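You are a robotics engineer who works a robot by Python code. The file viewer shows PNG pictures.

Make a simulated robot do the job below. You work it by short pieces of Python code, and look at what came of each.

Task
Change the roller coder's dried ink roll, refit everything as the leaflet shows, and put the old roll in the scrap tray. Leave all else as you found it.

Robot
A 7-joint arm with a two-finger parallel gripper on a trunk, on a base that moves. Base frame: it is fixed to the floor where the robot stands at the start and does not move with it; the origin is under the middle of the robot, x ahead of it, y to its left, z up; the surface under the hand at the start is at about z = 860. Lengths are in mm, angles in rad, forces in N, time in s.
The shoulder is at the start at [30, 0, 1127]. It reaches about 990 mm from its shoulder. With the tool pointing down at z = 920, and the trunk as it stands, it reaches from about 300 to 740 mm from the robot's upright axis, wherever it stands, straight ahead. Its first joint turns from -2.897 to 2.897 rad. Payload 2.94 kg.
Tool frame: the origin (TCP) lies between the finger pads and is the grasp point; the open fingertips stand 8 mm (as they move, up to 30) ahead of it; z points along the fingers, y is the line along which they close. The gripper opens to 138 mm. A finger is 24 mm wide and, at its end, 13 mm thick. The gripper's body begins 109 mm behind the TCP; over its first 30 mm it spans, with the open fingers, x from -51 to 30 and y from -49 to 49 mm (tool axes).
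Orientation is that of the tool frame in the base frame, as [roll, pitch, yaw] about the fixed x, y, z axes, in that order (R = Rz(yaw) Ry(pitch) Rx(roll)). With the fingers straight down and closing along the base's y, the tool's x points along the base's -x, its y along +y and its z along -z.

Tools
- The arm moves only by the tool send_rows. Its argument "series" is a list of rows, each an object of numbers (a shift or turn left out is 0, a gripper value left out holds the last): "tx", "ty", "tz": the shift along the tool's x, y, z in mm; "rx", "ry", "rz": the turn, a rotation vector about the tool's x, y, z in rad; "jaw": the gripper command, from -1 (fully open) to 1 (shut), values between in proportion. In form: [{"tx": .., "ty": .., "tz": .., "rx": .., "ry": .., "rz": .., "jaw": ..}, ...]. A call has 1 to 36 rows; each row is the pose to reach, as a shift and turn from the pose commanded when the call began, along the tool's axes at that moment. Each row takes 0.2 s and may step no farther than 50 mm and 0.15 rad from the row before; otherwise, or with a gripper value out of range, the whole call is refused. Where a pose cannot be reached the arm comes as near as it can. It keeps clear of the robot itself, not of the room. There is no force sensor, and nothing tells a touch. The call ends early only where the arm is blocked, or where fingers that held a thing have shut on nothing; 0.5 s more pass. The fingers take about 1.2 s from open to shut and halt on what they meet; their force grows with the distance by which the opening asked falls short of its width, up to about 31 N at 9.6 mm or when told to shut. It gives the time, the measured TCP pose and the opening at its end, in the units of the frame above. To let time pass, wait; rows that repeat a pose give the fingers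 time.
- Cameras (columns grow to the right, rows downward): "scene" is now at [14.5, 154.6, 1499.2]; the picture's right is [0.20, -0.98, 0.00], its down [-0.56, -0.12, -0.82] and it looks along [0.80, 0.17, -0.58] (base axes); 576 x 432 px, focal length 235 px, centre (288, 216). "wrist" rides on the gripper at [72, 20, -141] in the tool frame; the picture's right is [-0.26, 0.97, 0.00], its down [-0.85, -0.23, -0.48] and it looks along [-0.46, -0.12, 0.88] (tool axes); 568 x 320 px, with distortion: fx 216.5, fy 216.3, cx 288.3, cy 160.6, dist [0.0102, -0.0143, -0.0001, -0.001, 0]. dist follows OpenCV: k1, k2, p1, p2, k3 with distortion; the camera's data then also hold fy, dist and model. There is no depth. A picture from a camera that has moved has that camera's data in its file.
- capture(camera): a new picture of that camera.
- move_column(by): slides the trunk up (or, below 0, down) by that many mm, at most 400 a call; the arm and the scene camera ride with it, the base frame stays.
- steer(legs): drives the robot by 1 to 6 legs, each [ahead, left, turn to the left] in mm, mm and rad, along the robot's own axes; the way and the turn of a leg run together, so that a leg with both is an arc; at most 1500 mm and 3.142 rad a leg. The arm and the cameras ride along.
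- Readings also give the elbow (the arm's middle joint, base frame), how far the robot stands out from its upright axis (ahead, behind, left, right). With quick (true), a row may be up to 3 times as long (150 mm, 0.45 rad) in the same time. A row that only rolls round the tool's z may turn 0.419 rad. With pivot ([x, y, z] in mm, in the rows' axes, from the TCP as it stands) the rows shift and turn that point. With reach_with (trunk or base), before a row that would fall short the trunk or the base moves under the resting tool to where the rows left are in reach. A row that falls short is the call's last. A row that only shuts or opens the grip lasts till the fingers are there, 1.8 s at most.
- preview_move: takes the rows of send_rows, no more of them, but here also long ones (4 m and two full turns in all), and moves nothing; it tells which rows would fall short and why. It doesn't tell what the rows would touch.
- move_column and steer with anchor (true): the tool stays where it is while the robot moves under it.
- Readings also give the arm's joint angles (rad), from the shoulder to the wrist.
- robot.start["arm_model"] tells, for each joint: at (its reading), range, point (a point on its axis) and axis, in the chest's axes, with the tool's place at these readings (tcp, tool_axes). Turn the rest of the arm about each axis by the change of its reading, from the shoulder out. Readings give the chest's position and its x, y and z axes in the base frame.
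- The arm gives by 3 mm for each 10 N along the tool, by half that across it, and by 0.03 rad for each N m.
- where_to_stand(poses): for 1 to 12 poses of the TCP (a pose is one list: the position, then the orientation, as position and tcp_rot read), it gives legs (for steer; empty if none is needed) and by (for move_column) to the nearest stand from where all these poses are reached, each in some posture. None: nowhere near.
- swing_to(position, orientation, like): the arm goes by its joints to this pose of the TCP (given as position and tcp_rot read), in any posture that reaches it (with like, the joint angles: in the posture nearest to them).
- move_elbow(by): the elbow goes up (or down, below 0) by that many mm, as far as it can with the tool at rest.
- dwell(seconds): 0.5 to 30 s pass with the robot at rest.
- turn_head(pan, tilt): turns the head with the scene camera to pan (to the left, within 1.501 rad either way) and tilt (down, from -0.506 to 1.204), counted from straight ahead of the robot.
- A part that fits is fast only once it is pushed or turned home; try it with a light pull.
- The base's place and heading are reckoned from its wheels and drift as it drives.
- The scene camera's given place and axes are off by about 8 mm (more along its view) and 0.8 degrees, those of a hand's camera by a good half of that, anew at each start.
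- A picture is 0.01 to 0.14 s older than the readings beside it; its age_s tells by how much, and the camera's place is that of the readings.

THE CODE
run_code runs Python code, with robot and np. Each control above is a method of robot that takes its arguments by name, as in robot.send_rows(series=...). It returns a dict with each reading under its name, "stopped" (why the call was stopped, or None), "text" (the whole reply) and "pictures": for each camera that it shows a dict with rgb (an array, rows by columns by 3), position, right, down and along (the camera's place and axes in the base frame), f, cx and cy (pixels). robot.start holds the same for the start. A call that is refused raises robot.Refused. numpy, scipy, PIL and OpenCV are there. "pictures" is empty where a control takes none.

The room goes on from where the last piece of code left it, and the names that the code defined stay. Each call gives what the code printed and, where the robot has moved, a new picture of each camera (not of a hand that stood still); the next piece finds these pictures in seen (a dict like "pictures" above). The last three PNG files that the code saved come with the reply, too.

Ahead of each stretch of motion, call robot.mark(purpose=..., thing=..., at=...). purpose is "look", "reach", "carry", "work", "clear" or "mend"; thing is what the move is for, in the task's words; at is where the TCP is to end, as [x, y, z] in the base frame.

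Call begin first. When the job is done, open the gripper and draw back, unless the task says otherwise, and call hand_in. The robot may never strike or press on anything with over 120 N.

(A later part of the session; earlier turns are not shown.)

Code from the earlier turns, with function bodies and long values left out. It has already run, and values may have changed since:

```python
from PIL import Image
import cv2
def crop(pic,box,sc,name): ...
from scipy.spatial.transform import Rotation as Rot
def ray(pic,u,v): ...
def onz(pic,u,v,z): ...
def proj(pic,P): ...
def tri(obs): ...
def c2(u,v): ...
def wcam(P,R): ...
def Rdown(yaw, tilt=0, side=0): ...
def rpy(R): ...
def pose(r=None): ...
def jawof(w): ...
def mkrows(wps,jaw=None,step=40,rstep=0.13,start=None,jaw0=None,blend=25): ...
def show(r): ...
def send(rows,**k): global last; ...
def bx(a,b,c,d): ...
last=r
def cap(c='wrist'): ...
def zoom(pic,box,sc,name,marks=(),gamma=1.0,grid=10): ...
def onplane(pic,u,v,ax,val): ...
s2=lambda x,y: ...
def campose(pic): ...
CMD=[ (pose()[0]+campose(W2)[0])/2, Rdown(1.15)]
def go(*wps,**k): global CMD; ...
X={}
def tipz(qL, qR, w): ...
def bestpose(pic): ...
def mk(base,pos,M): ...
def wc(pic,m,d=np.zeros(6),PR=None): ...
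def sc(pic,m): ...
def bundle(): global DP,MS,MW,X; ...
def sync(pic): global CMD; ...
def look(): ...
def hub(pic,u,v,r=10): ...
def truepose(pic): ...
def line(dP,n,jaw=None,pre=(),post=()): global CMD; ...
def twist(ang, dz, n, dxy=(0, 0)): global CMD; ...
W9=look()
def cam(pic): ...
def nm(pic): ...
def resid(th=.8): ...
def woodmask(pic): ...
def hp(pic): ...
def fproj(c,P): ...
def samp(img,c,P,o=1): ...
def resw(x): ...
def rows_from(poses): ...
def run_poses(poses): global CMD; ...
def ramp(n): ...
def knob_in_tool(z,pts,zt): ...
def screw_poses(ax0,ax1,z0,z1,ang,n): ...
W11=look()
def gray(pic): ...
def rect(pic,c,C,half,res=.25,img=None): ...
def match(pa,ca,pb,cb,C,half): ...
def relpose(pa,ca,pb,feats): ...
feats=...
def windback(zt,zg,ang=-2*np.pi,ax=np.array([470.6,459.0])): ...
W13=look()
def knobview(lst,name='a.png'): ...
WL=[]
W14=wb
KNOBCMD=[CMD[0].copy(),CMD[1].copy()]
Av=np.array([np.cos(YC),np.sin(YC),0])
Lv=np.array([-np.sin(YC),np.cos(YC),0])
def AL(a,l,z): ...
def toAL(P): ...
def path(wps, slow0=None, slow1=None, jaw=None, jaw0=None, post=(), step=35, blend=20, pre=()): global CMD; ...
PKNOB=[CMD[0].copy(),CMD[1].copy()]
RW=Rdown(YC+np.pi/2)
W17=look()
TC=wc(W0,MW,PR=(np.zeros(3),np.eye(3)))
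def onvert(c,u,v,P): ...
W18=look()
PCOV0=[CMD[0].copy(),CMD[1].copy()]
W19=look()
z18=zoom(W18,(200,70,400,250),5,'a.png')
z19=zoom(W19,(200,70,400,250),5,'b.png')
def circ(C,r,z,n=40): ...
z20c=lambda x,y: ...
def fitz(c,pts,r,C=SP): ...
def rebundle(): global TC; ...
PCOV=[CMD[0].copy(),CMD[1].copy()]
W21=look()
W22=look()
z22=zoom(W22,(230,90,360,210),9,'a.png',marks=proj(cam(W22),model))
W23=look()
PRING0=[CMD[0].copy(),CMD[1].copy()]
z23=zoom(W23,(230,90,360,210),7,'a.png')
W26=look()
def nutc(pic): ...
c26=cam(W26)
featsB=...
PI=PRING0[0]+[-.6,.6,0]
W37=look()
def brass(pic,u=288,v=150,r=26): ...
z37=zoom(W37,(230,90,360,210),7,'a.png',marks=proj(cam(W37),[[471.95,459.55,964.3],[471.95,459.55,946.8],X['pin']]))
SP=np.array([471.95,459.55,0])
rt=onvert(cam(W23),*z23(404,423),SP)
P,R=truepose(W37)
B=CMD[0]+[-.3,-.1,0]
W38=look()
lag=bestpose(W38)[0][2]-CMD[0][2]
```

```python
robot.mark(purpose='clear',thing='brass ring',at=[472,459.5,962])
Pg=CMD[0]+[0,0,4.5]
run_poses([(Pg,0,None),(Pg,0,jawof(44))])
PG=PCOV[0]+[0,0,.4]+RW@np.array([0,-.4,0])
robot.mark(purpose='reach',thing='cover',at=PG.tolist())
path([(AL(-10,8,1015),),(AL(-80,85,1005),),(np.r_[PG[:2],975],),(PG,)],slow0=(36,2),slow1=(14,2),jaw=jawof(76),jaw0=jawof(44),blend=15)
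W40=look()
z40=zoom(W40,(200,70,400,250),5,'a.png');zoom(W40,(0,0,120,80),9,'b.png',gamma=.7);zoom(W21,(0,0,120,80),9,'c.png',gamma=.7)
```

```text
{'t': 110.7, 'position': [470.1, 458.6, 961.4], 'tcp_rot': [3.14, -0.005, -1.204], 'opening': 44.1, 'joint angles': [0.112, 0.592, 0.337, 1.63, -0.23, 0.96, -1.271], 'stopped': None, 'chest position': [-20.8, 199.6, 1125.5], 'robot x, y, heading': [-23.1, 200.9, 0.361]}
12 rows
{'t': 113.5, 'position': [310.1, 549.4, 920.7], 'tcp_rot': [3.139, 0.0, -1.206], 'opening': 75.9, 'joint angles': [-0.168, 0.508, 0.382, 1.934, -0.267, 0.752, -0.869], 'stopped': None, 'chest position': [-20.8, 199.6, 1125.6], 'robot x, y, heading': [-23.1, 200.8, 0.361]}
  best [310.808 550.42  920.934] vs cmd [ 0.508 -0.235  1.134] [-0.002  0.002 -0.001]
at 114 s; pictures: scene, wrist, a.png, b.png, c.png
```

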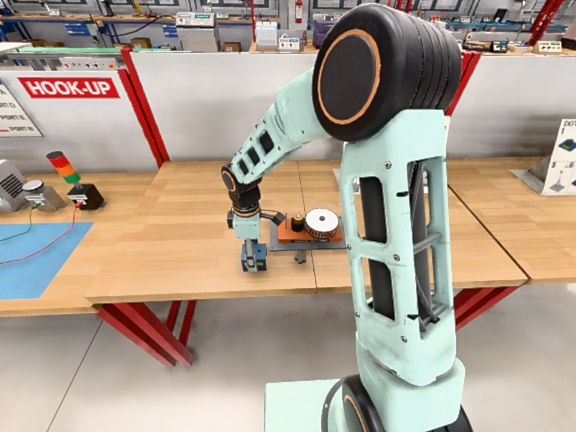

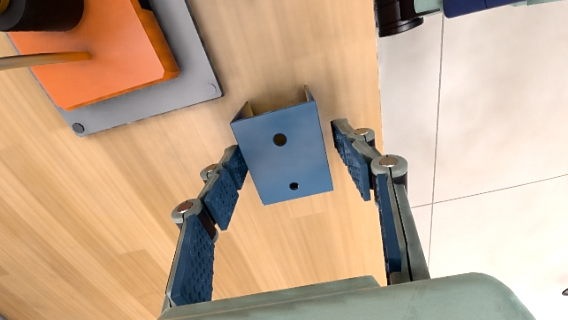

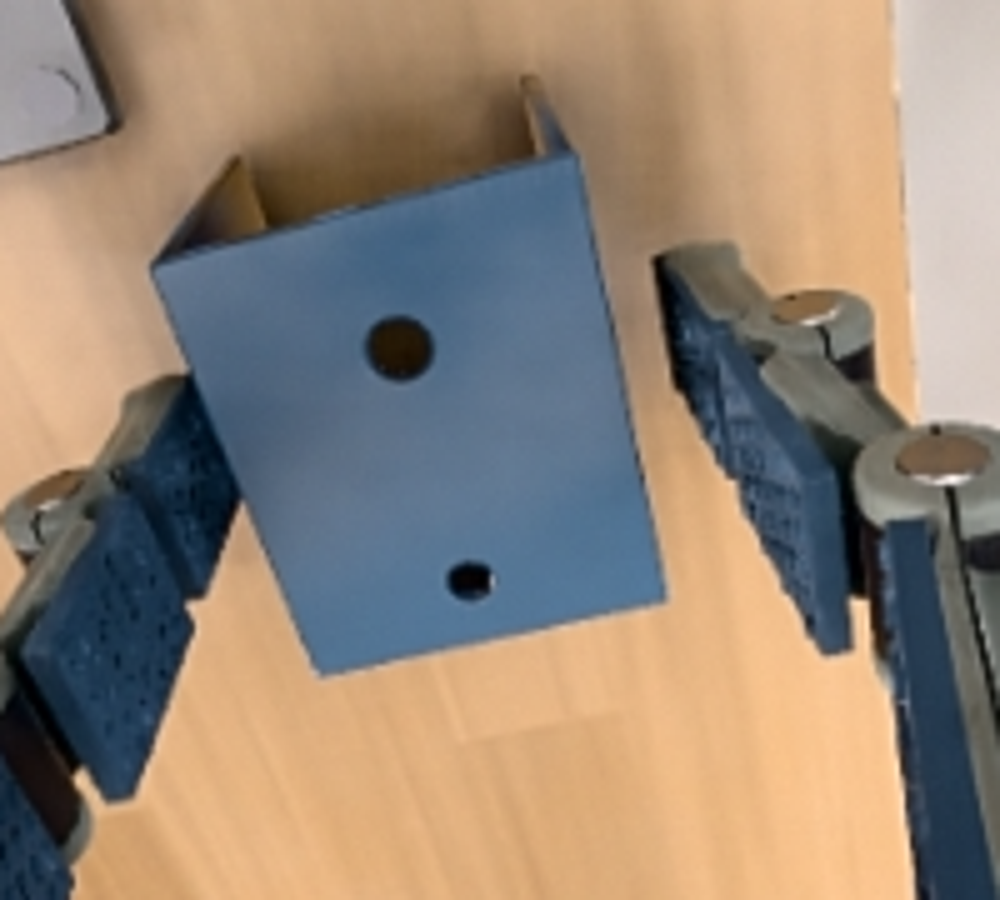

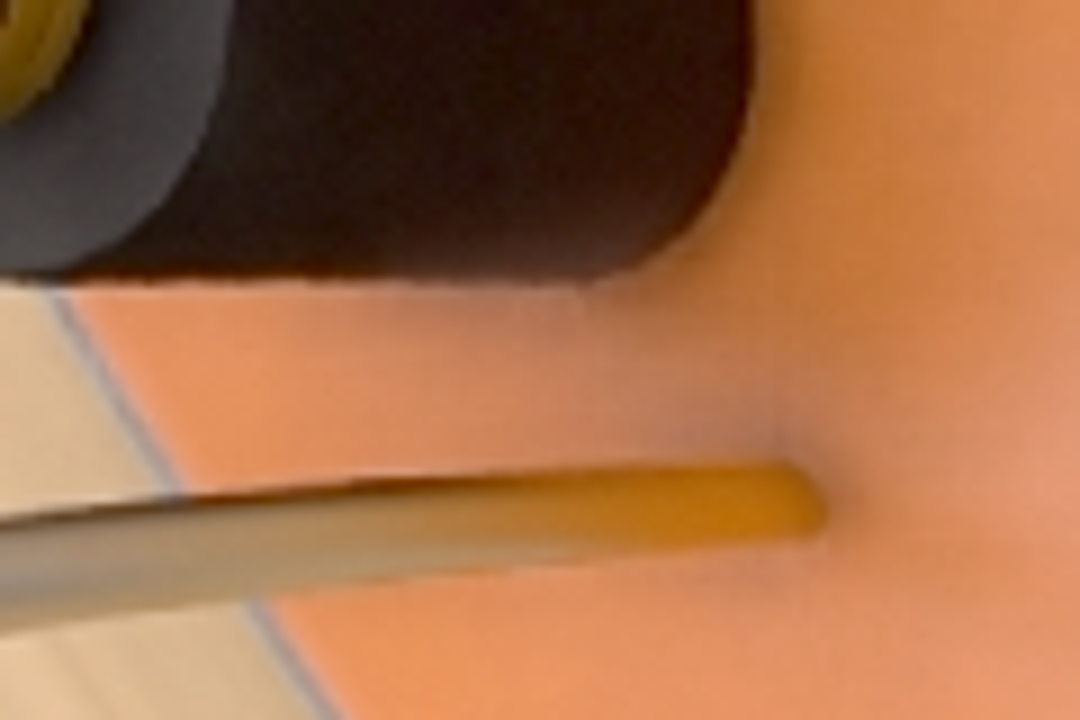

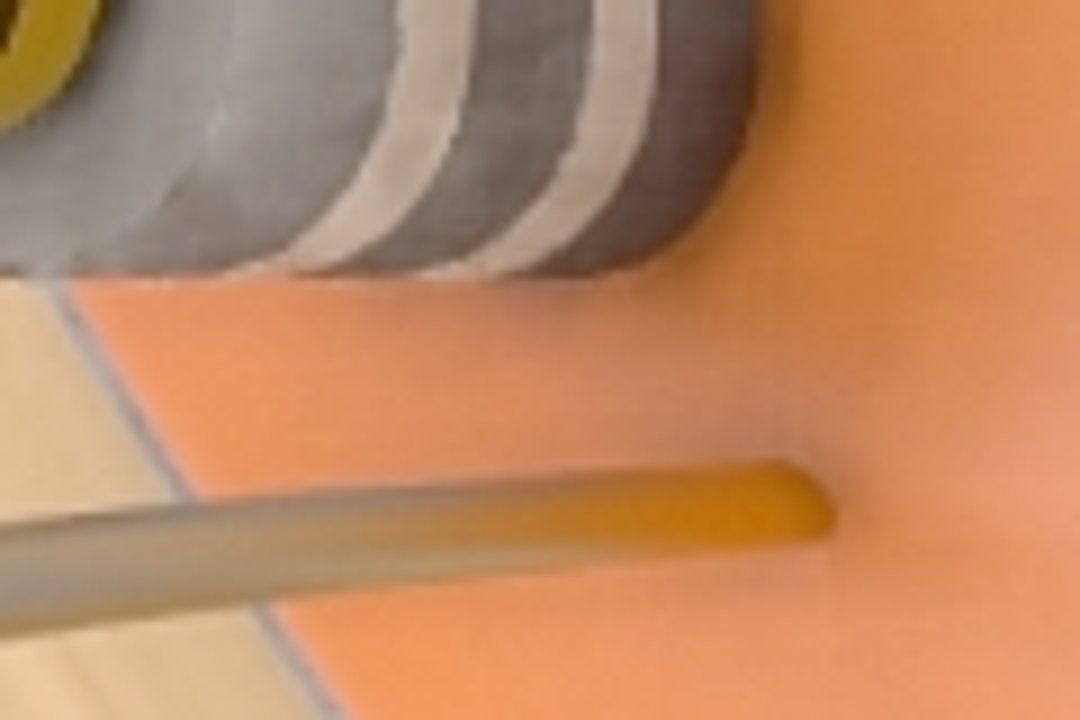

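```python
Pg=CMD[0]+CMD[1]@np.array([0,-.7,0])
run_poses([(Pg,0,jawof(63)),(Pg,0,1)])
assert 54<last['opening']<62
PI=PCOV0[0]+[.7,.3,0]
robot.mark(purpose='carry',thing='cover',at=PI.tolist())
path([(AL(-108,130,995),),(AL(-55,72,1040),),(AL(-3,20,1042),),(np.r_[PI[:2],1031],)],slow0=(20,2),slow1=(6,1),blend=16)
W41=look()
featsC=[featsB[i] for i in (0,2,5,6,7)]
for w in (W41,W18,W19,W17): DP[id(w)]=relpose(W26,c26,w,featsC)
z41=zoom(W41,(200,70,400,250),5,'a.png',marks=proj(cam(W41),[SP+[0,0,941.2],SP+[0,0,946.8]]))
```

```text
{'t': 114.9, 'position': [311.4, 550.2, 920.0], 'tcp_rot': [3.141, 0.0, -1.206], 'opening': 58.1, 'joint angles': [-0.168, 0.51, 0.382, 1.93, -0.267, 0.754, -0.869], 'stopped': None, 'chest position': [-20.8, 199.6, 1125.6], 'robot x, y, heading': [-23.1, 200.8, 0.361]}
11 rows
{'t': 117.6, 'position': [466.0, 474.7, 1031.0], 'tcp_rot': [3.141, 0.0, -1.206], 'opening': 58.1, 'joint angles': [0.098, 0.517, 0.361, 1.534, -0.195, 1.127, -1.269], 'stopped': None, 'chest position': [-20.7, 199.6, 1125.6], 'robot x, y, heading': [-23.1, 200.8, 0.361]}
  best [ 466.557  475.011 1030.953] vs cmd [ 1.086 -1.155 -0.047] [-0.001  0.001 -0.001]
3 rms px 0.17630942289560117 d [ 0.315  0.068 -0.211 -0.004  0.001 -0.001] P [ 466.873  475.079 1030.743]
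2 rms px 0.017396393917516663 d [-0.635 -1.451  0.062 -0.001  0.    -0.001] P [465.724 474.62  949.855]
3 rms px 0.16593583891704758 d [ 0.407 -0.069 -0.813 -0.005  0.     0.   ] P [ 465.277  475.395 1041.823]
2 rms px 0.030223336801179168 d [-0.558 -0.942  0.236 -0.002  0.001 -0.002] P [466.096 475.041 949.685]
at 118 s; pictures: scene, wrist, a.png
```

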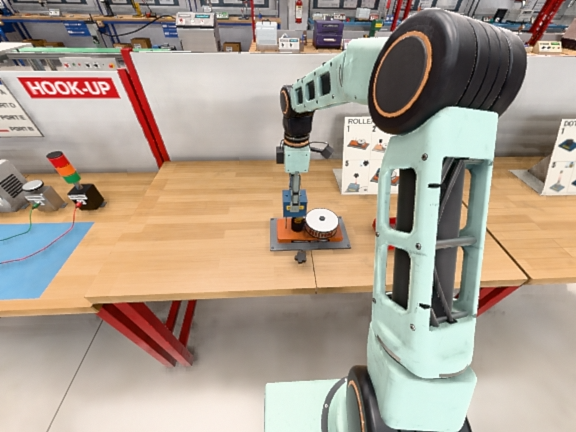

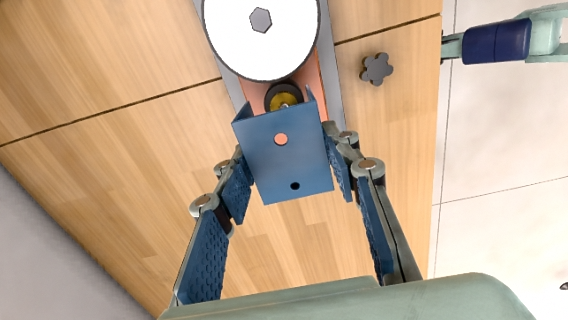

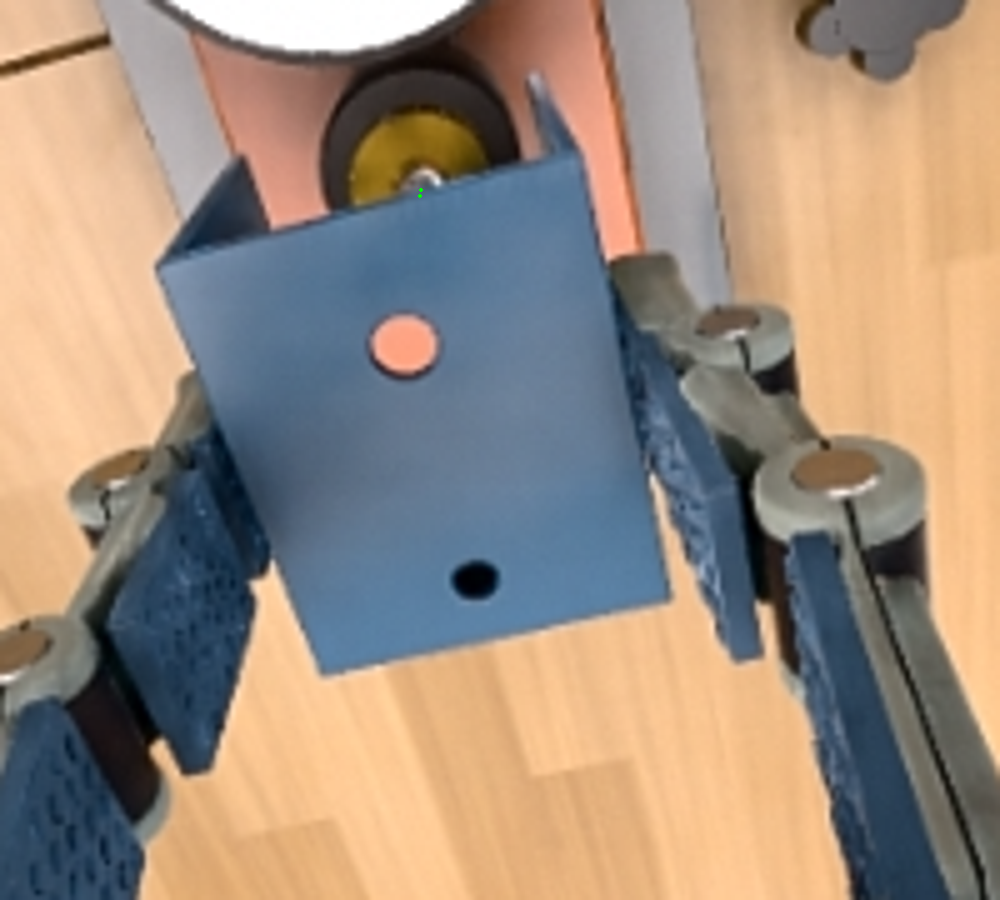

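```python
h1=onz(TC,*z41(404.5,346.5),-1.6);h2=onz(TC,*z41(475,580),-1.6);print(h1,h2)
print('old',onz(TC,*z19(405.5,351.5),-1.9),onz(TC,*z19(476,585),-1.9))
for PRx in (truepose(W41),bestpose(W41)):
    P,R=PRx;print(toAL(P+R@h1),toAL(P+R@h2))
print('target',toAL(SP),toAL([457.9,496.4,0]))
print('W18 tips in tool',onz(TC,*z18(400,396),949.8-964.3),onz(TC,*z18(478,635),949.8-964))
```

```text
[18.233  0.197 -1.6  ] [-21.904  -0.103  -1.6  ]
old [17.605  0.167 -1.9  ] [-22.645  -0.142  -1.9  ]
[   0.668   -2.1   1032.424] [   1.027   38.036 1032.245]
[   0.362   -2.057 1032.573] [   0.685   38.08  1032.53 ]
target [ 0.087 -0.194  0.   ] [ 0.116 39.244  0.   ]
W18 tips in tool [ 16.936  -0.397 -14.5  ] [-22.705  -0.239 -14.2  ]
at 118 s; pictures: none, as the robot has not moved
```

```python
B=CMD[0]-.6*Av+1.5*Lv
run_poses([(np.r_[B[:2],z],0,None) for z in (1027,1016,1002,988,976,969)])
W42=look()
z42=zoom(W42,(245,115,335,205),12,'a.png',marks=proj(cam(W42),[SP+[0,0,964.3],[457.9,496.4,964]]))
```

```text
{'t': 119.2, 'position': [464.1, 477.5, 970.3], 'tcp_rot': [3.139, 0.0, -1.206], 'opening': 58.1, 'joint angles': [0.082, 0.588, 0.342, 1.609, -0.225, 0.986, -1.239], 'stopped': None, 'chest position': [-20.8, 199.7, 1125.6], 'robot x, y, heading': [-23.1, 200.8, 0.361]}
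  best [464.354 477.386 970.546] vs cmd [-0.022  0.033  1.546] [-0.003  0.003 -0.   ]
at 119 s; pictures: scene, wrist, a.png
```

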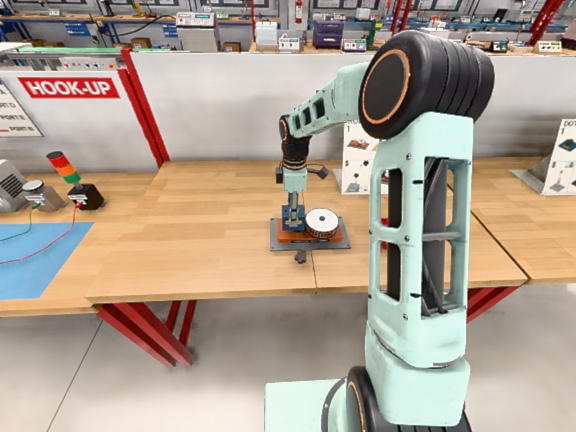

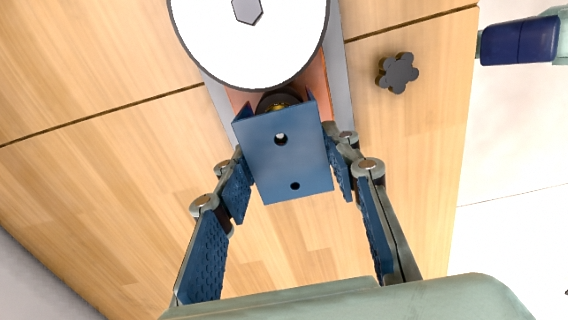

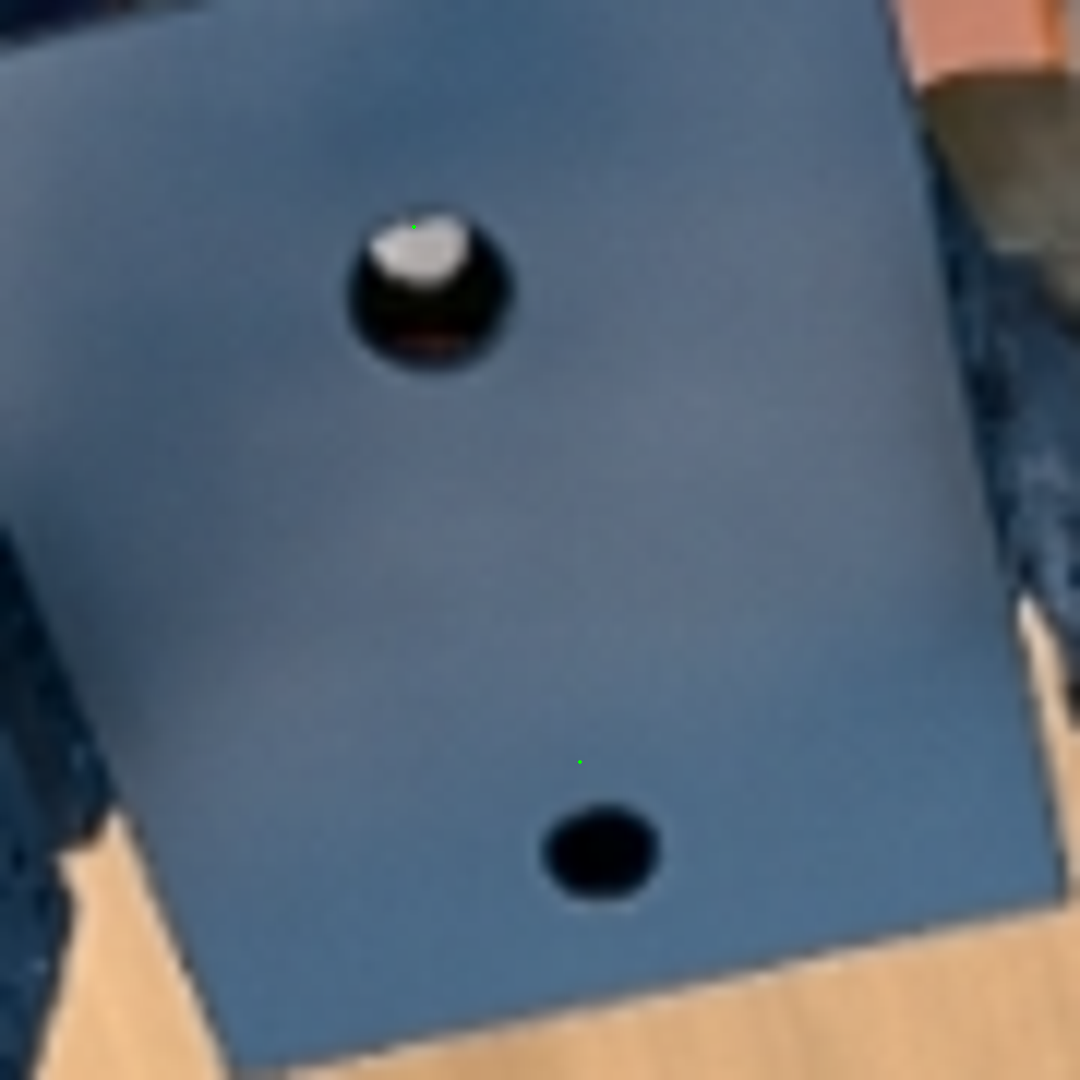

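```python
t=onz(TC,*z42(419,236),970.3-964.3);h=onz(TC,*z42(431,291),-1.6);e=(t-h)*[1,1,0];print(t,h,e)
assert np.linalg.norm(e)<1.5
B=CMD[0]+CMD[1]@e*.9
run_poses([(np.r_[B[:2],z],0,None) for z in (967,962,957,952,948,945.5)])
W43=look()
z43=zoom(W43,(200,70,400,250),5,'a.png')
```

```text
[18.86  -0.574  6.   ] [18.265  0.218 -1.6  ] [ 0.594 -0.792  0.   ]
{'t': 120.5, 'position': [465.6, 476.9, 949.5], 'tcp_rot': [3.141, 0.0, -1.206], 'opening': 58.1, 'joint angles': [0.077, 0.621, 0.333, 1.62, -0.237, 0.946, -1.234], 'stopped': None, 'chest position': [-21.7, 200.2, 1127.1], 'robot x, y, heading': [-23.1, 200.8, 0.361]}
  best [466.542 476.667 950.153] vs cmd [ 1.309 -0.441  4.653] [-0.003  0.001 -0.001]
at 121 s; pictures: scene, wrist, a.png
```

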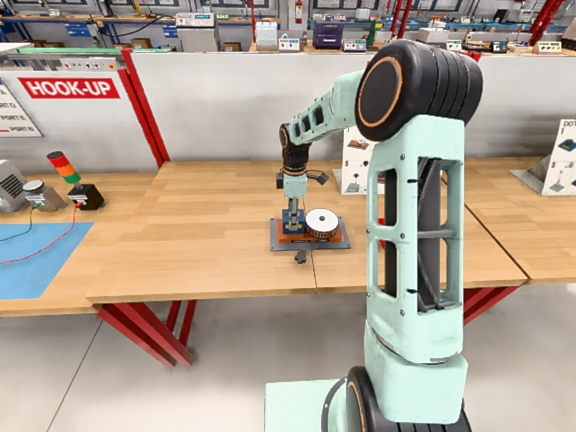

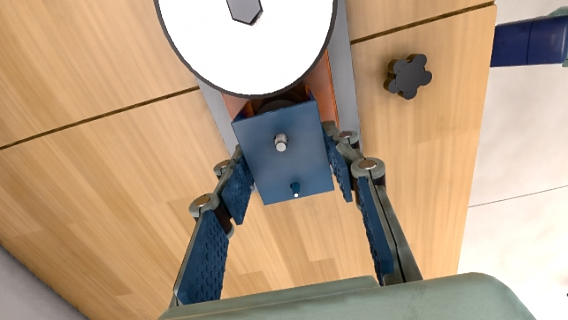

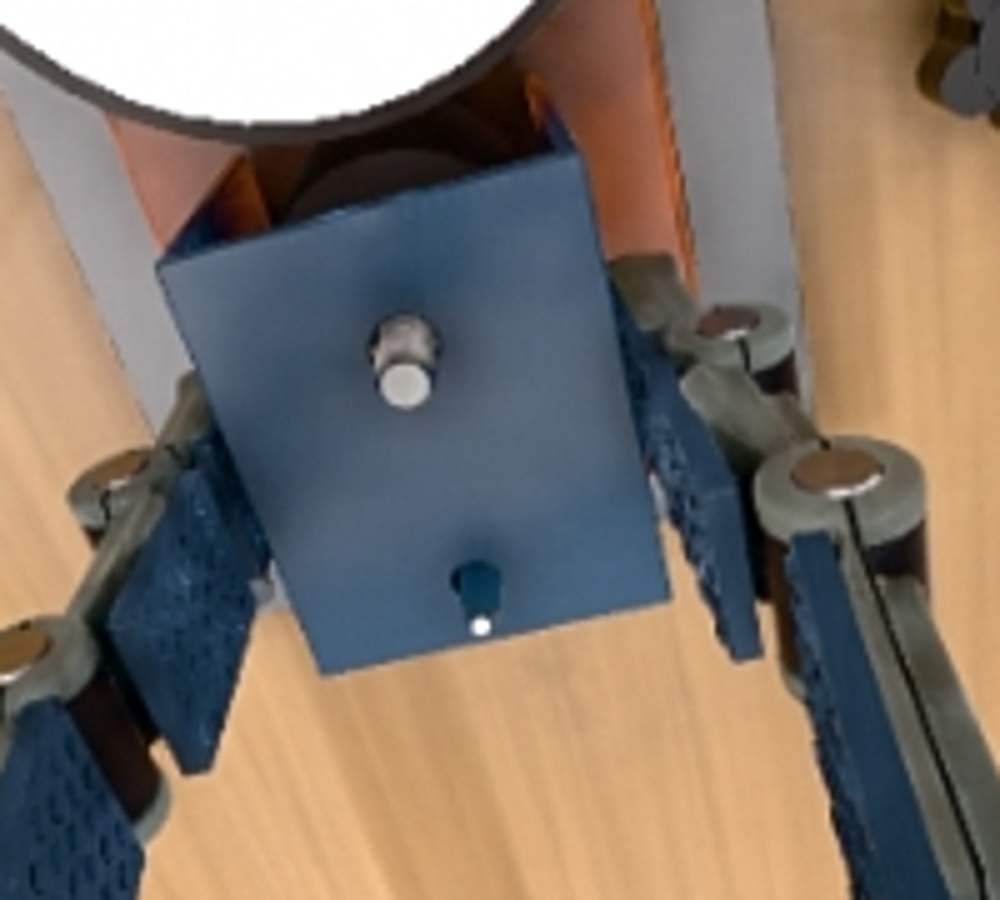

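```python
robot.mark(purpose='clear',thing='cover',at=[466,476.5,950])
Pg=CMD[0]+[0,0,3.3]
run_poses([(Pg,0,None),(Pg,0,jawof(74))])
robot.mark(purpose='reach',thing='star knob',at=PKNOB[0].tolist())
path([(AL(0,17,1005),Rdown(2.0)),(AL(-55,8,1015),Rdown(2.6)),(AL(-110,0,980),Rdown(3.2)),(PKNOB[0]+[0,0,.3],PKNOB[1])],slow0=(42,2),slow1=(24,3),jaw=jawof(54),jaw0=jawof(74),blend=15)
W44=look()
z44=zoom(W44,(220,70,400,230),5,'a.png')
```

```text
{'t': 121.4, 'position': [465.2, 476.1, 948.2], 'tcp_rot': [3.139, -0.002, -1.206], 'opening': 74.0, 'joint angles': [0.077, 0.62, 0.333, 1.623, -0.237, 0.942, -1.234], 'stopped': None, 'chest position': [-20.2, 200.1, 1126.2], 'robot x, y, heading': [-23.1, 200.8, 0.361]}
17 rows
{'t': 125.2, 'position': [361.7, 416.0, 897.3], 'tcp_rot': [3.139, 0.006, 0.364], 'opening': 55.3, 'joint angles': [0.328, 0.51, 0.581, 2.096, -0.452, 0.665, -2.583], 'stopped': None, 'chest position': [-20.1, 200.2, 1126.1], 'robot x, y, heading': [-23.1, 200.8, 0.361]}
  best [362.333 416.926 897.043] vs cmd [ 0.76  -0.654  1.443] [-0.003  0.003  0.002]
at 125 s; pictures: scene, wrist, a.png
```

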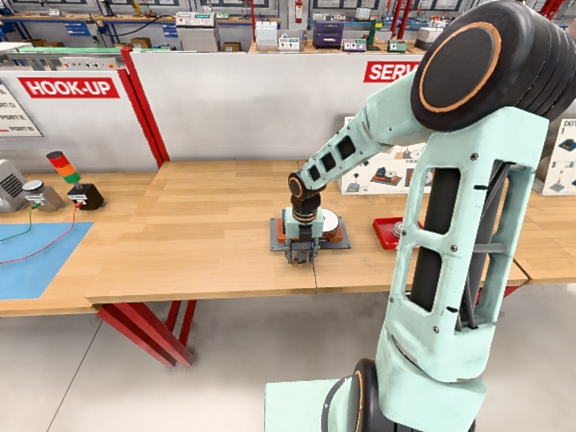

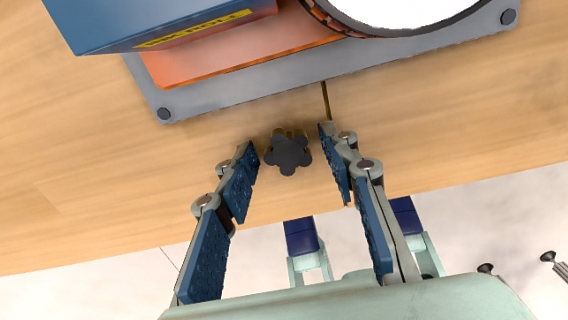

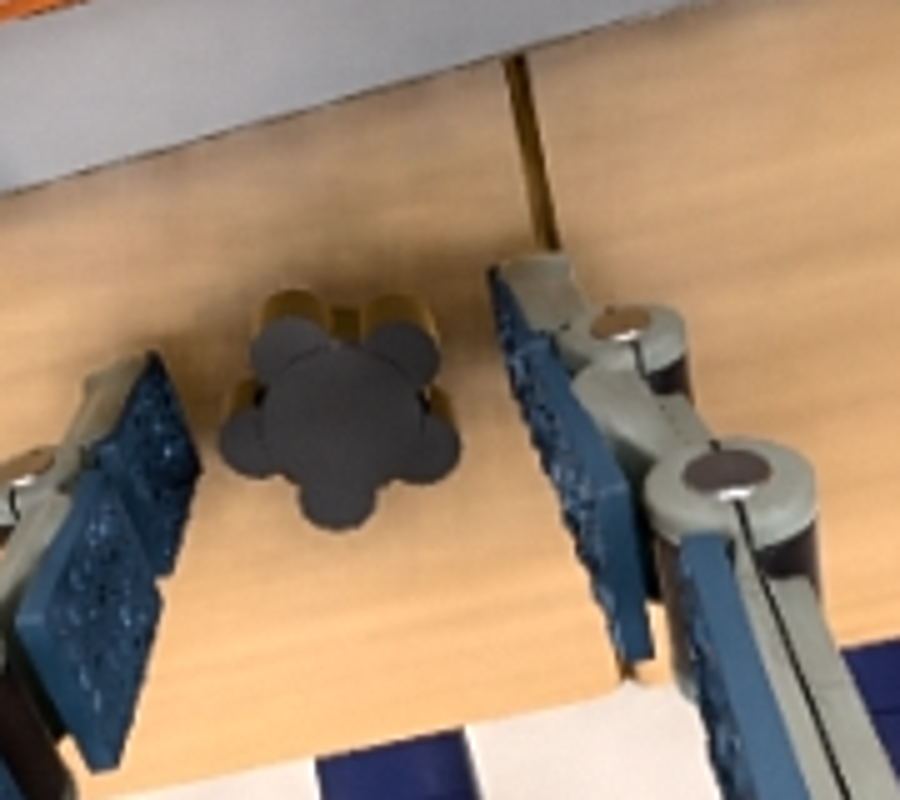

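```python
Pg=CMD[0]+CMD[1]@np.array([-.9,-.7,0])
run_poses([(Pg,0,jawof(45)),(Pg,0,1)])
assert 34<last['opening']<40
PI=KNOBCMD[0].copy()
robot.mark(purpose='carry',thing='star knob',at=[PI[0],PI[1],994])
path([(AL(-108,0,975),),(AL(-55,0,1020),),(AL(-4,1,1020),),(np.r_[PI[:2],1005],)],slow0=(20,2),slow1=(6,1),blend=16)
W45=look()
featsK=[feats[i] for i in (0,1,2,3,7,8,9,10)]
for w in (W45,W14,WL[0][1],W13): DP[id(w)]=relpose(W9,cam(W9),w,featsK)
z45=zoom(W45,(220,70,400,230),6,'a.png')
def knobshift(a,b,zt=12.):
    A=rect(a,TC,[0,1.3,zt],22);Bq=rect(b,TC,[0,1.3,zt],22)
    t=np.arange(-22,22.01,.25);gx,gy=np.meshgrid(t,t)
    return A,Bq
A_,B_=knobshift(W14,W45);Image.fromarray((np.clip(np.hstack([A_,B_,.5+(A_-B_)*2]),0,1)*255).astype(np.uint8)).resize((1593,531)).save('b.png')
```

```text
{'t': 126.2, 'position': [360.7, 417.4, 896.6], 'tcp_rot': [3.138, 0.005, 0.361], 'opening': 36.8, 'joint angles': [0.326, 0.508, 0.581, 2.1, -0.452, 0.661, -2.578], 'stopped': None, 'chest position': [-20.3, 200.1, 1126.1], 'robot x, y, heading': [-23.1, 200.8, 0.361]}
10 rows
{'t': 128.6, 'position': [469.7, 459.7, 1005.8], 'tcp_rot': [3.138, 0.005, 0.361], 'opening': 36.8, 'joint angles': [0.316, 0.599, 0.641, 1.574, -0.387, 1.105, -2.721], 'stopped': None, 'chest position': [-20.2, 200.2, 1126.1], 'robot x, y, heading': [-23.1, 200.8, 0.361]}
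  best [ 471.402  461.039 1005.913] vs cmd [0.476 0.053 0.913] [-0.005  0.002 -0.001]
5 rms px 0.11702173013427013 d [ 0.386  0.979 -0.801 -0.002  0.001  0.001] P [ 471.789  462.019 1005.112]
5 rms px 0.049519688632653415 d [ 0.188  1.179 -0.661 -0.001 -0.     0.   ] P [471.599 461.165 999.423]
5 rms px 0.10161816105259565 d [-0.067  1.037  0.277 -0.001  0.    -0.   ] P [470.992 460.735 993.615]
5 rms px 0.07662464579935627 d [ 0.772  0.419 -0.651 -0.002 -0.    -0.001] P [470.884 460.711 992.707]
at 129 s; pictures: scene, wrist, a.png, b.png
```

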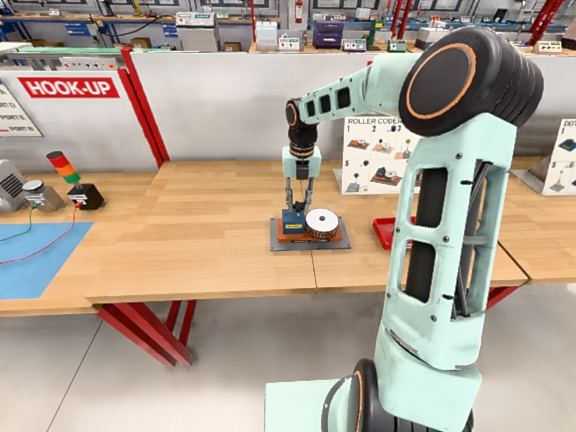

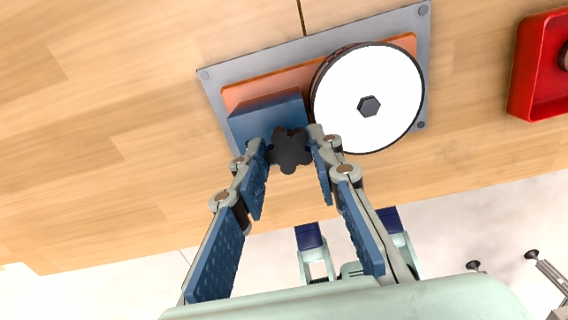

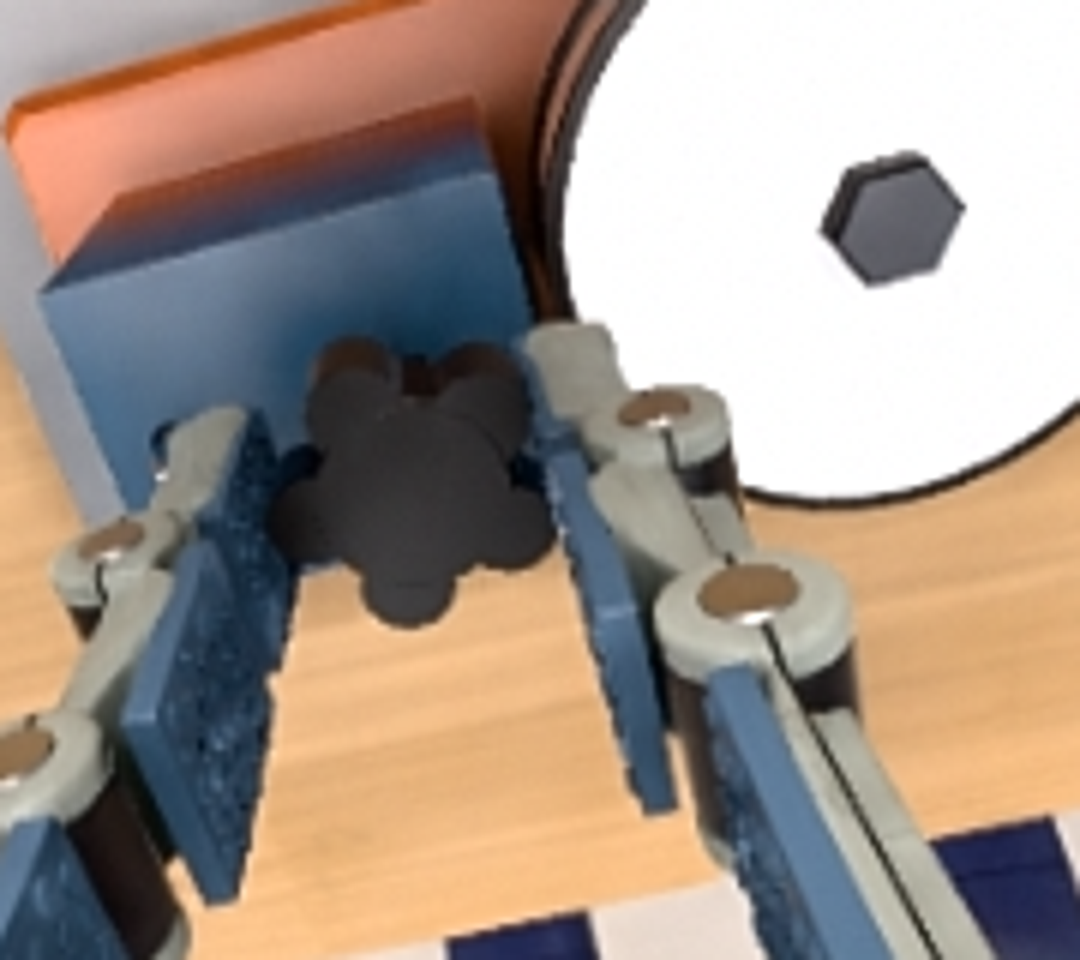

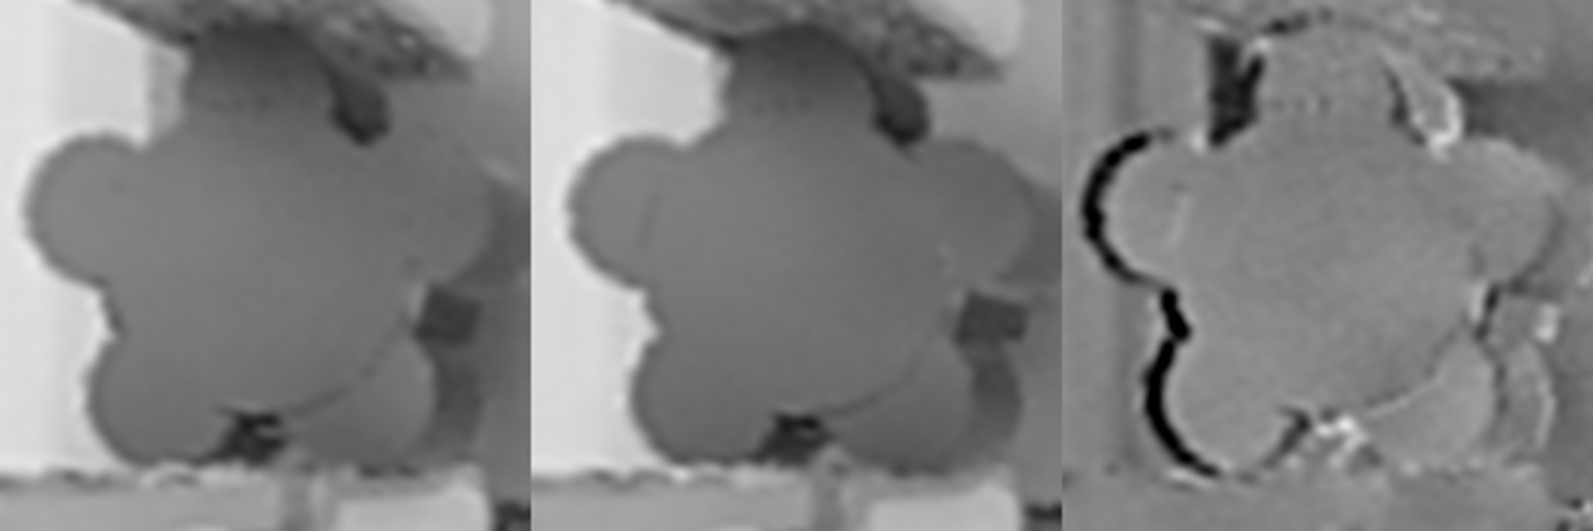

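```python
B=CMD[0]+[-.9,-1.0,0]
run_poses([(np.r_[B[:2],z],0,None) for z in (1004,1000,996,993,990.5)])
W46=look();DP[id(W46)]=relpose(W9,cam(W9),W46,featsK)
z46=zoom(W46,(220,70,400,230),6,'a.png')
```

```text
{'t': 129.7, 'position': [470.1, 458.5, 994.2], 'tcp_rot': [3.135, 0.005, 0.362], 'opening': 36.8, 'joint angles': [0.314, 0.609, 0.634, 1.592, -0.4, 1.079, -2.714], 'stopped': None, 'chest position': [-20.7, 199.9, 1126.2], 'robot x, y, heading': [-23.1, 200.8, 0.361]}
  best [470.792 459.529 994.648] vs cmd [ 0.766 -0.457  4.148] [-0.007  0.002  0.   ]
5 rms px 0.06843742965524428 d [-0.204  1.092 -0.218 -0.     0.     0.001] P [470.588 460.621 994.43 ]
at 130 s; pictures: scene, wrist, a.png
```

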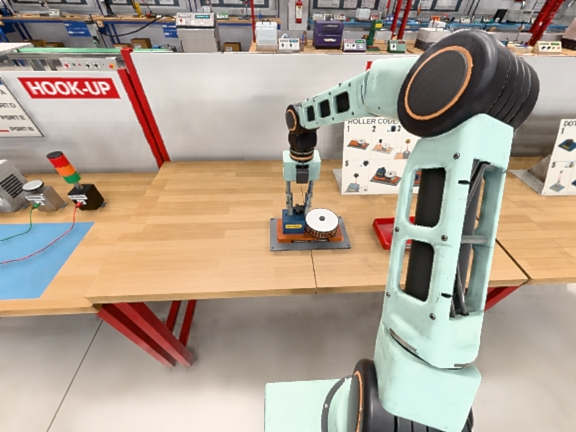

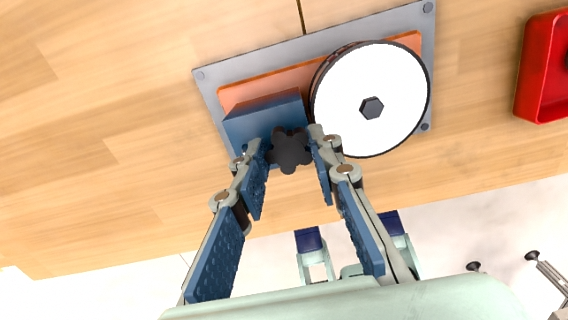

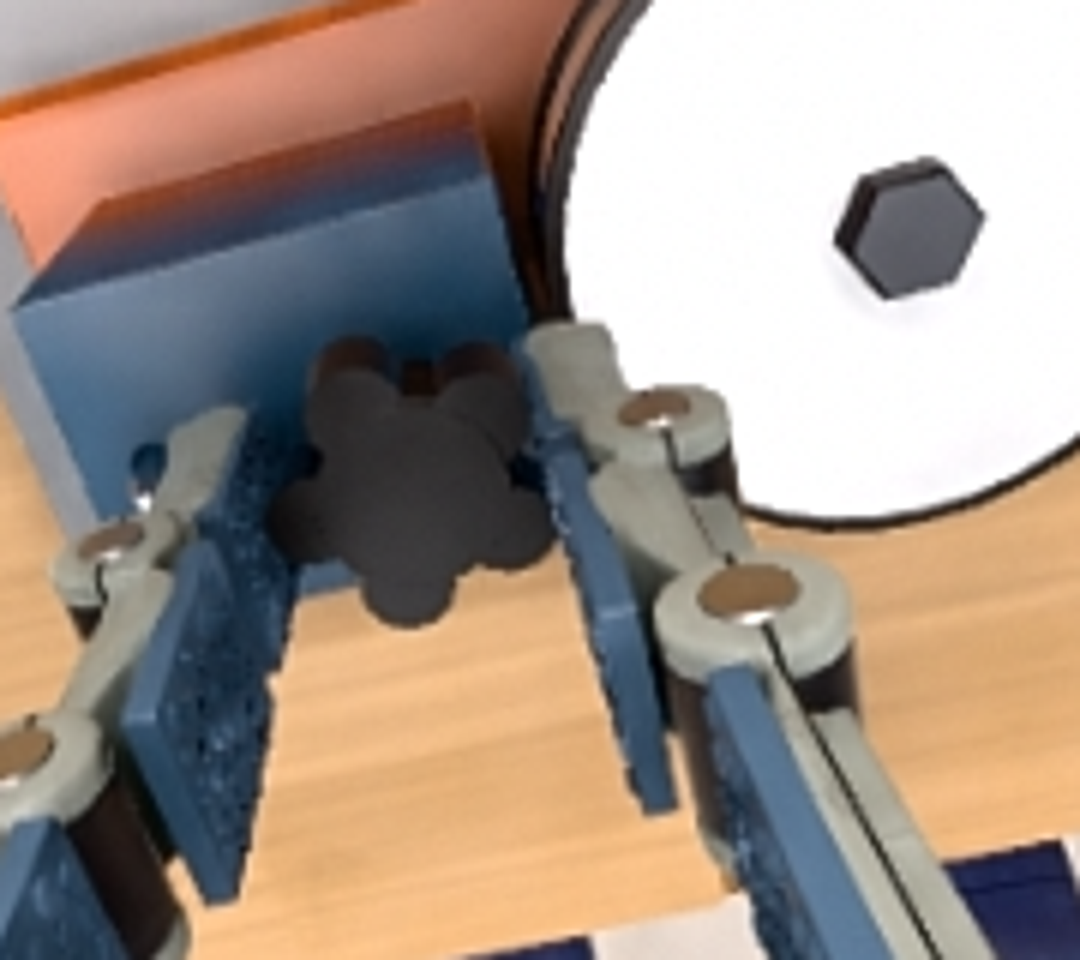

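```python
OFF=np.array([0.4,1.3,0]);ax=(CMD[0]+CMD[1]@OFF)[:2];print(ax)
robot.mark(purpose='work',thing='star knob',at=[471,460.5,993])
run_poses(screw_poses(ax,ax+[-.2,.2],990.5,990.0,-2*np.pi,21))
W47=look();DP[id(W47)]=relpose(W9,cam(W9),W47,featsK)
z47=zoom(W47,(220,70,400,230),6,'a.png')
```

```text
[470.861 458.913]
{'t': 134.3, 'position': [470.3, 460.0, 993.3], 'tcp_rot': [3.14, 0.001, 0.366], 'opening': 36.8, 'joint angles': [-0.635, 0.634, -0.719, 1.599, 0.454, 1.086, 2.932], 'stopped': None, 'chest position': [-20.7, 199.9, 1126.1], 'robot x, y, heading': [-23.1, 200.8, 0.361]}
  best [469.988 460.195 993.144] vs cmd [0.161 0.008 3.144] [-0.002 -0.001  0.005]
5 rms px 0.08763684162509122 d [ 0.636  0.415  0.096 -0.001  0.001  0.002] P [470.623 460.61  993.24 ]
at 134 s; pictures: scene, wrist, a.png
```

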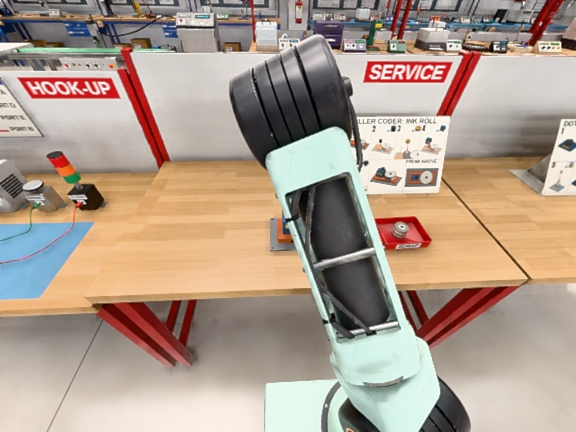

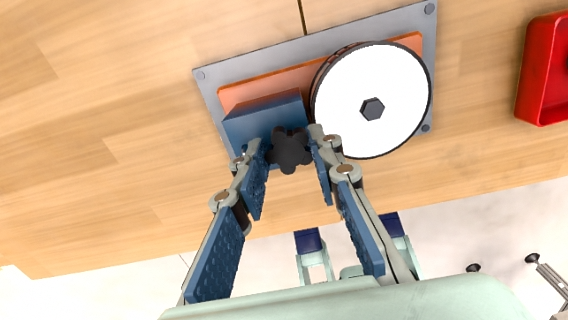

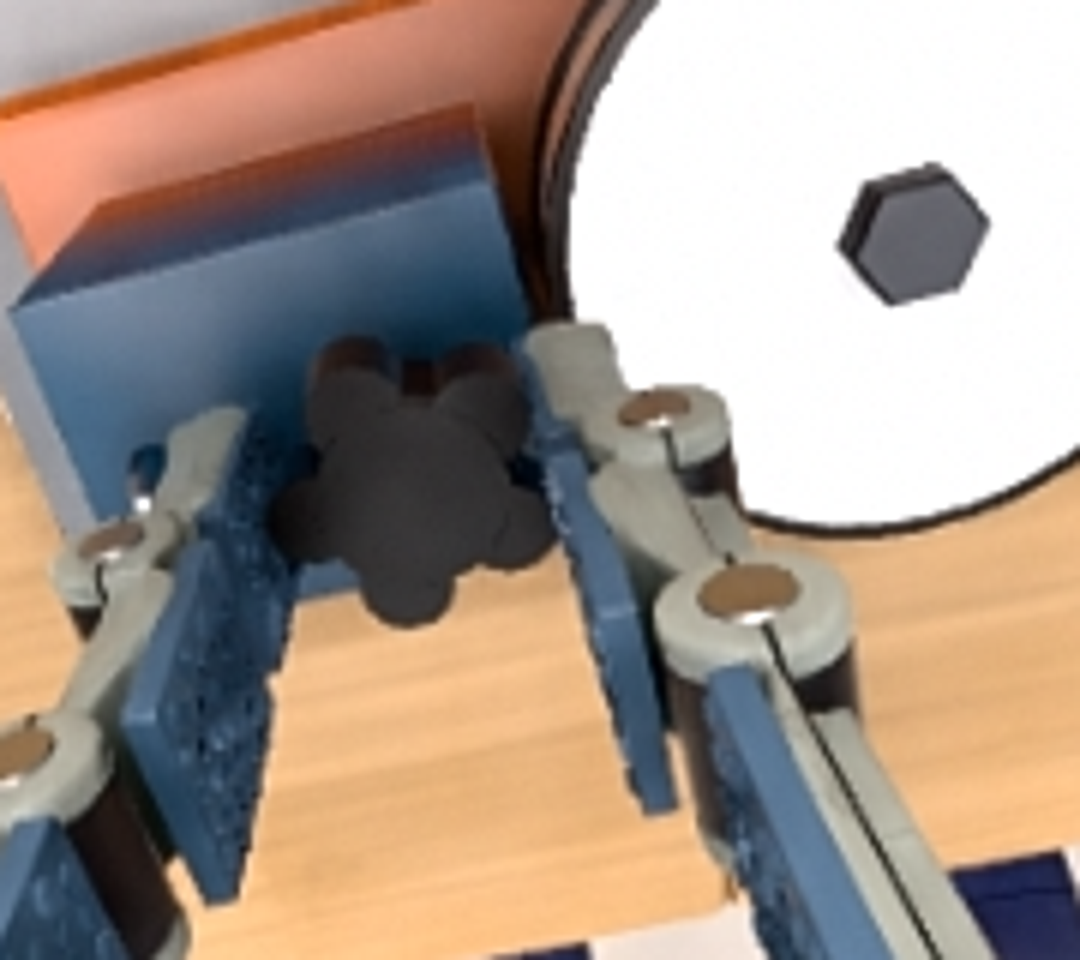

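```python
OFF=np.array([0.,1.3,0]);AXS=np.array([470.9,459.1])
def windfwd(zrel,zt,zg,ang=2*np.pi):
    Pg=np.r_[AXS,zg]-CMD[1]@Rot.from_rotvec([0,0,-ang]).as_matrix()@OFF
    n=int(np.ceil(abs(ang)/.4))+1
    return [(np.r_[CMD[0][:2],zrel],0,jawof(46)),(np.r_[AXS,zt],0,jawof(54))]+[(np.r_[AXS,zt],ang*t,None) for t in ramp(n)]+[(Pg,ang,jawof(46)),(Pg,ang,1)]
WS=[];zrel=992.8
for zg in (991.2,990.6):
    robot.mark(purpose='work',thing='star knob',at=[471,460.5,zg])
    run_poses(windfwd(zrel,995,zg))
    wa=look();assert 35<last['opening']<39
    run_poses(screw_poses(AXS,AXS+[-.2,0],zg-.5,zg-2.6,-2*np.pi,21))
    wb=look();WS.append((wa,wb))
    DP[id(wa)]=relpose(W9,cam(W9),wa,featsK);DP[id(wb)]=relpose(W9,cam(W9),wb,featsK)
    rise=truepose(wb)[0][2]-truepose(wa)[0][2];print('rise',rise);zrel=zg-.5
    if abs(rise+1.25)>0.6 or last['stopped']: break
knobview([(W9,2,0),(W11,8.2,0),(wb,14.45,0)])
```

```text
{'t': 139.3, 'position': [470.2, 460.1, 992.6], 'tcp_rot': [3.14, 0.001, 0.364], 'opening': 36.8, 'joint angles': [0.309, 0.607, 0.621, 1.599, -0.391, 1.065, -2.723], 'stopped': None, 'chest position': [-20.3, 200.2, 1126.5], 'robot x, y, heading': [-23.1, 200.8, 0.361]}
  best [471.36  460.633 992.573] vs cmd [0.92  0.318 1.373] [-0.002 -0.     0.001]
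{'t': 143.9, 'position': [470.1, 459.6, 991.3], 'tcp_rot': [3.14, 0.001, 0.361], 'opening': 36.8, 'joint angles': [-0.66, 0.653, -0.761, 1.6, 0.49, 1.091, 2.911], 'stopped': None, 'chest position': [-20.5, 200.0, 1126.5], 'robot x, y, heading': [-23.1, 200.8, 0.361]}
  best [470.901 460.754 990.916] vs cmd [0.662 0.439 2.316] [-0.001 -0.    -0.001]
5 rms px 0.051721648590189594 d [-0.027  0.175 -0.7   -0.001  0.001  0.003] P [471.333 460.809 991.873]
5 rms px 0.04786907396299933 d [ 0.477  0.149 -0.147 -0.001  0.     0.002] P [471.378 460.903 990.769]
rise -1.103552553840018
{'t': 148.8, 'position': [470.4, 459.3, 992.6], 'tcp_rot': [3.141, 0.001, 0.366], 'opening': 36.8, 'joint angles': [0.305, 0.607, 0.618, 1.599, -0.389, 1.063, -2.723], 'stopped': None, 'chest position': [-20.2, 200.2, 1126.5], 'robot x, y, heading': [-23.1, 200.8, 0.361]}
  best [471.078 459.968 992.593] vs cmd [ 0.638 -0.348  1.993] [-0.001  0.     0.003]
{'t': 153.4, 'position': [471.4, 459.3, 990.6], 'tcp_rot': [3.141, 0.001, 0.359], 'opening': 36.8, 'joint angles': [-0.663, 0.654, -0.766, 1.602, 0.496, 1.089, 2.909], 'stopped': None, 'chest position': [-20.5, 200.1, 1126.2], 'robot x, y, heading': [-23.1, 200.8, 0.361]}
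  best [471.94  460.059 990.648] vs cmd [ 1.7   -0.256  2.648] [-0.001 -0.001 -0.002]
5 rms px 0.05940091031140071 d [ 0.359  0.864 -1.193 -0.002  0.    -0.   ] P [471.437 460.832 991.4  ]
5 rms px 0.06800733409240595 d [-0.556  0.805 -0.474 -0.001  0.     0.002] P [471.383 460.865 990.174]
rise -1.2256791278169885
at 153 s; pictures: scene, wrist, a.png
```

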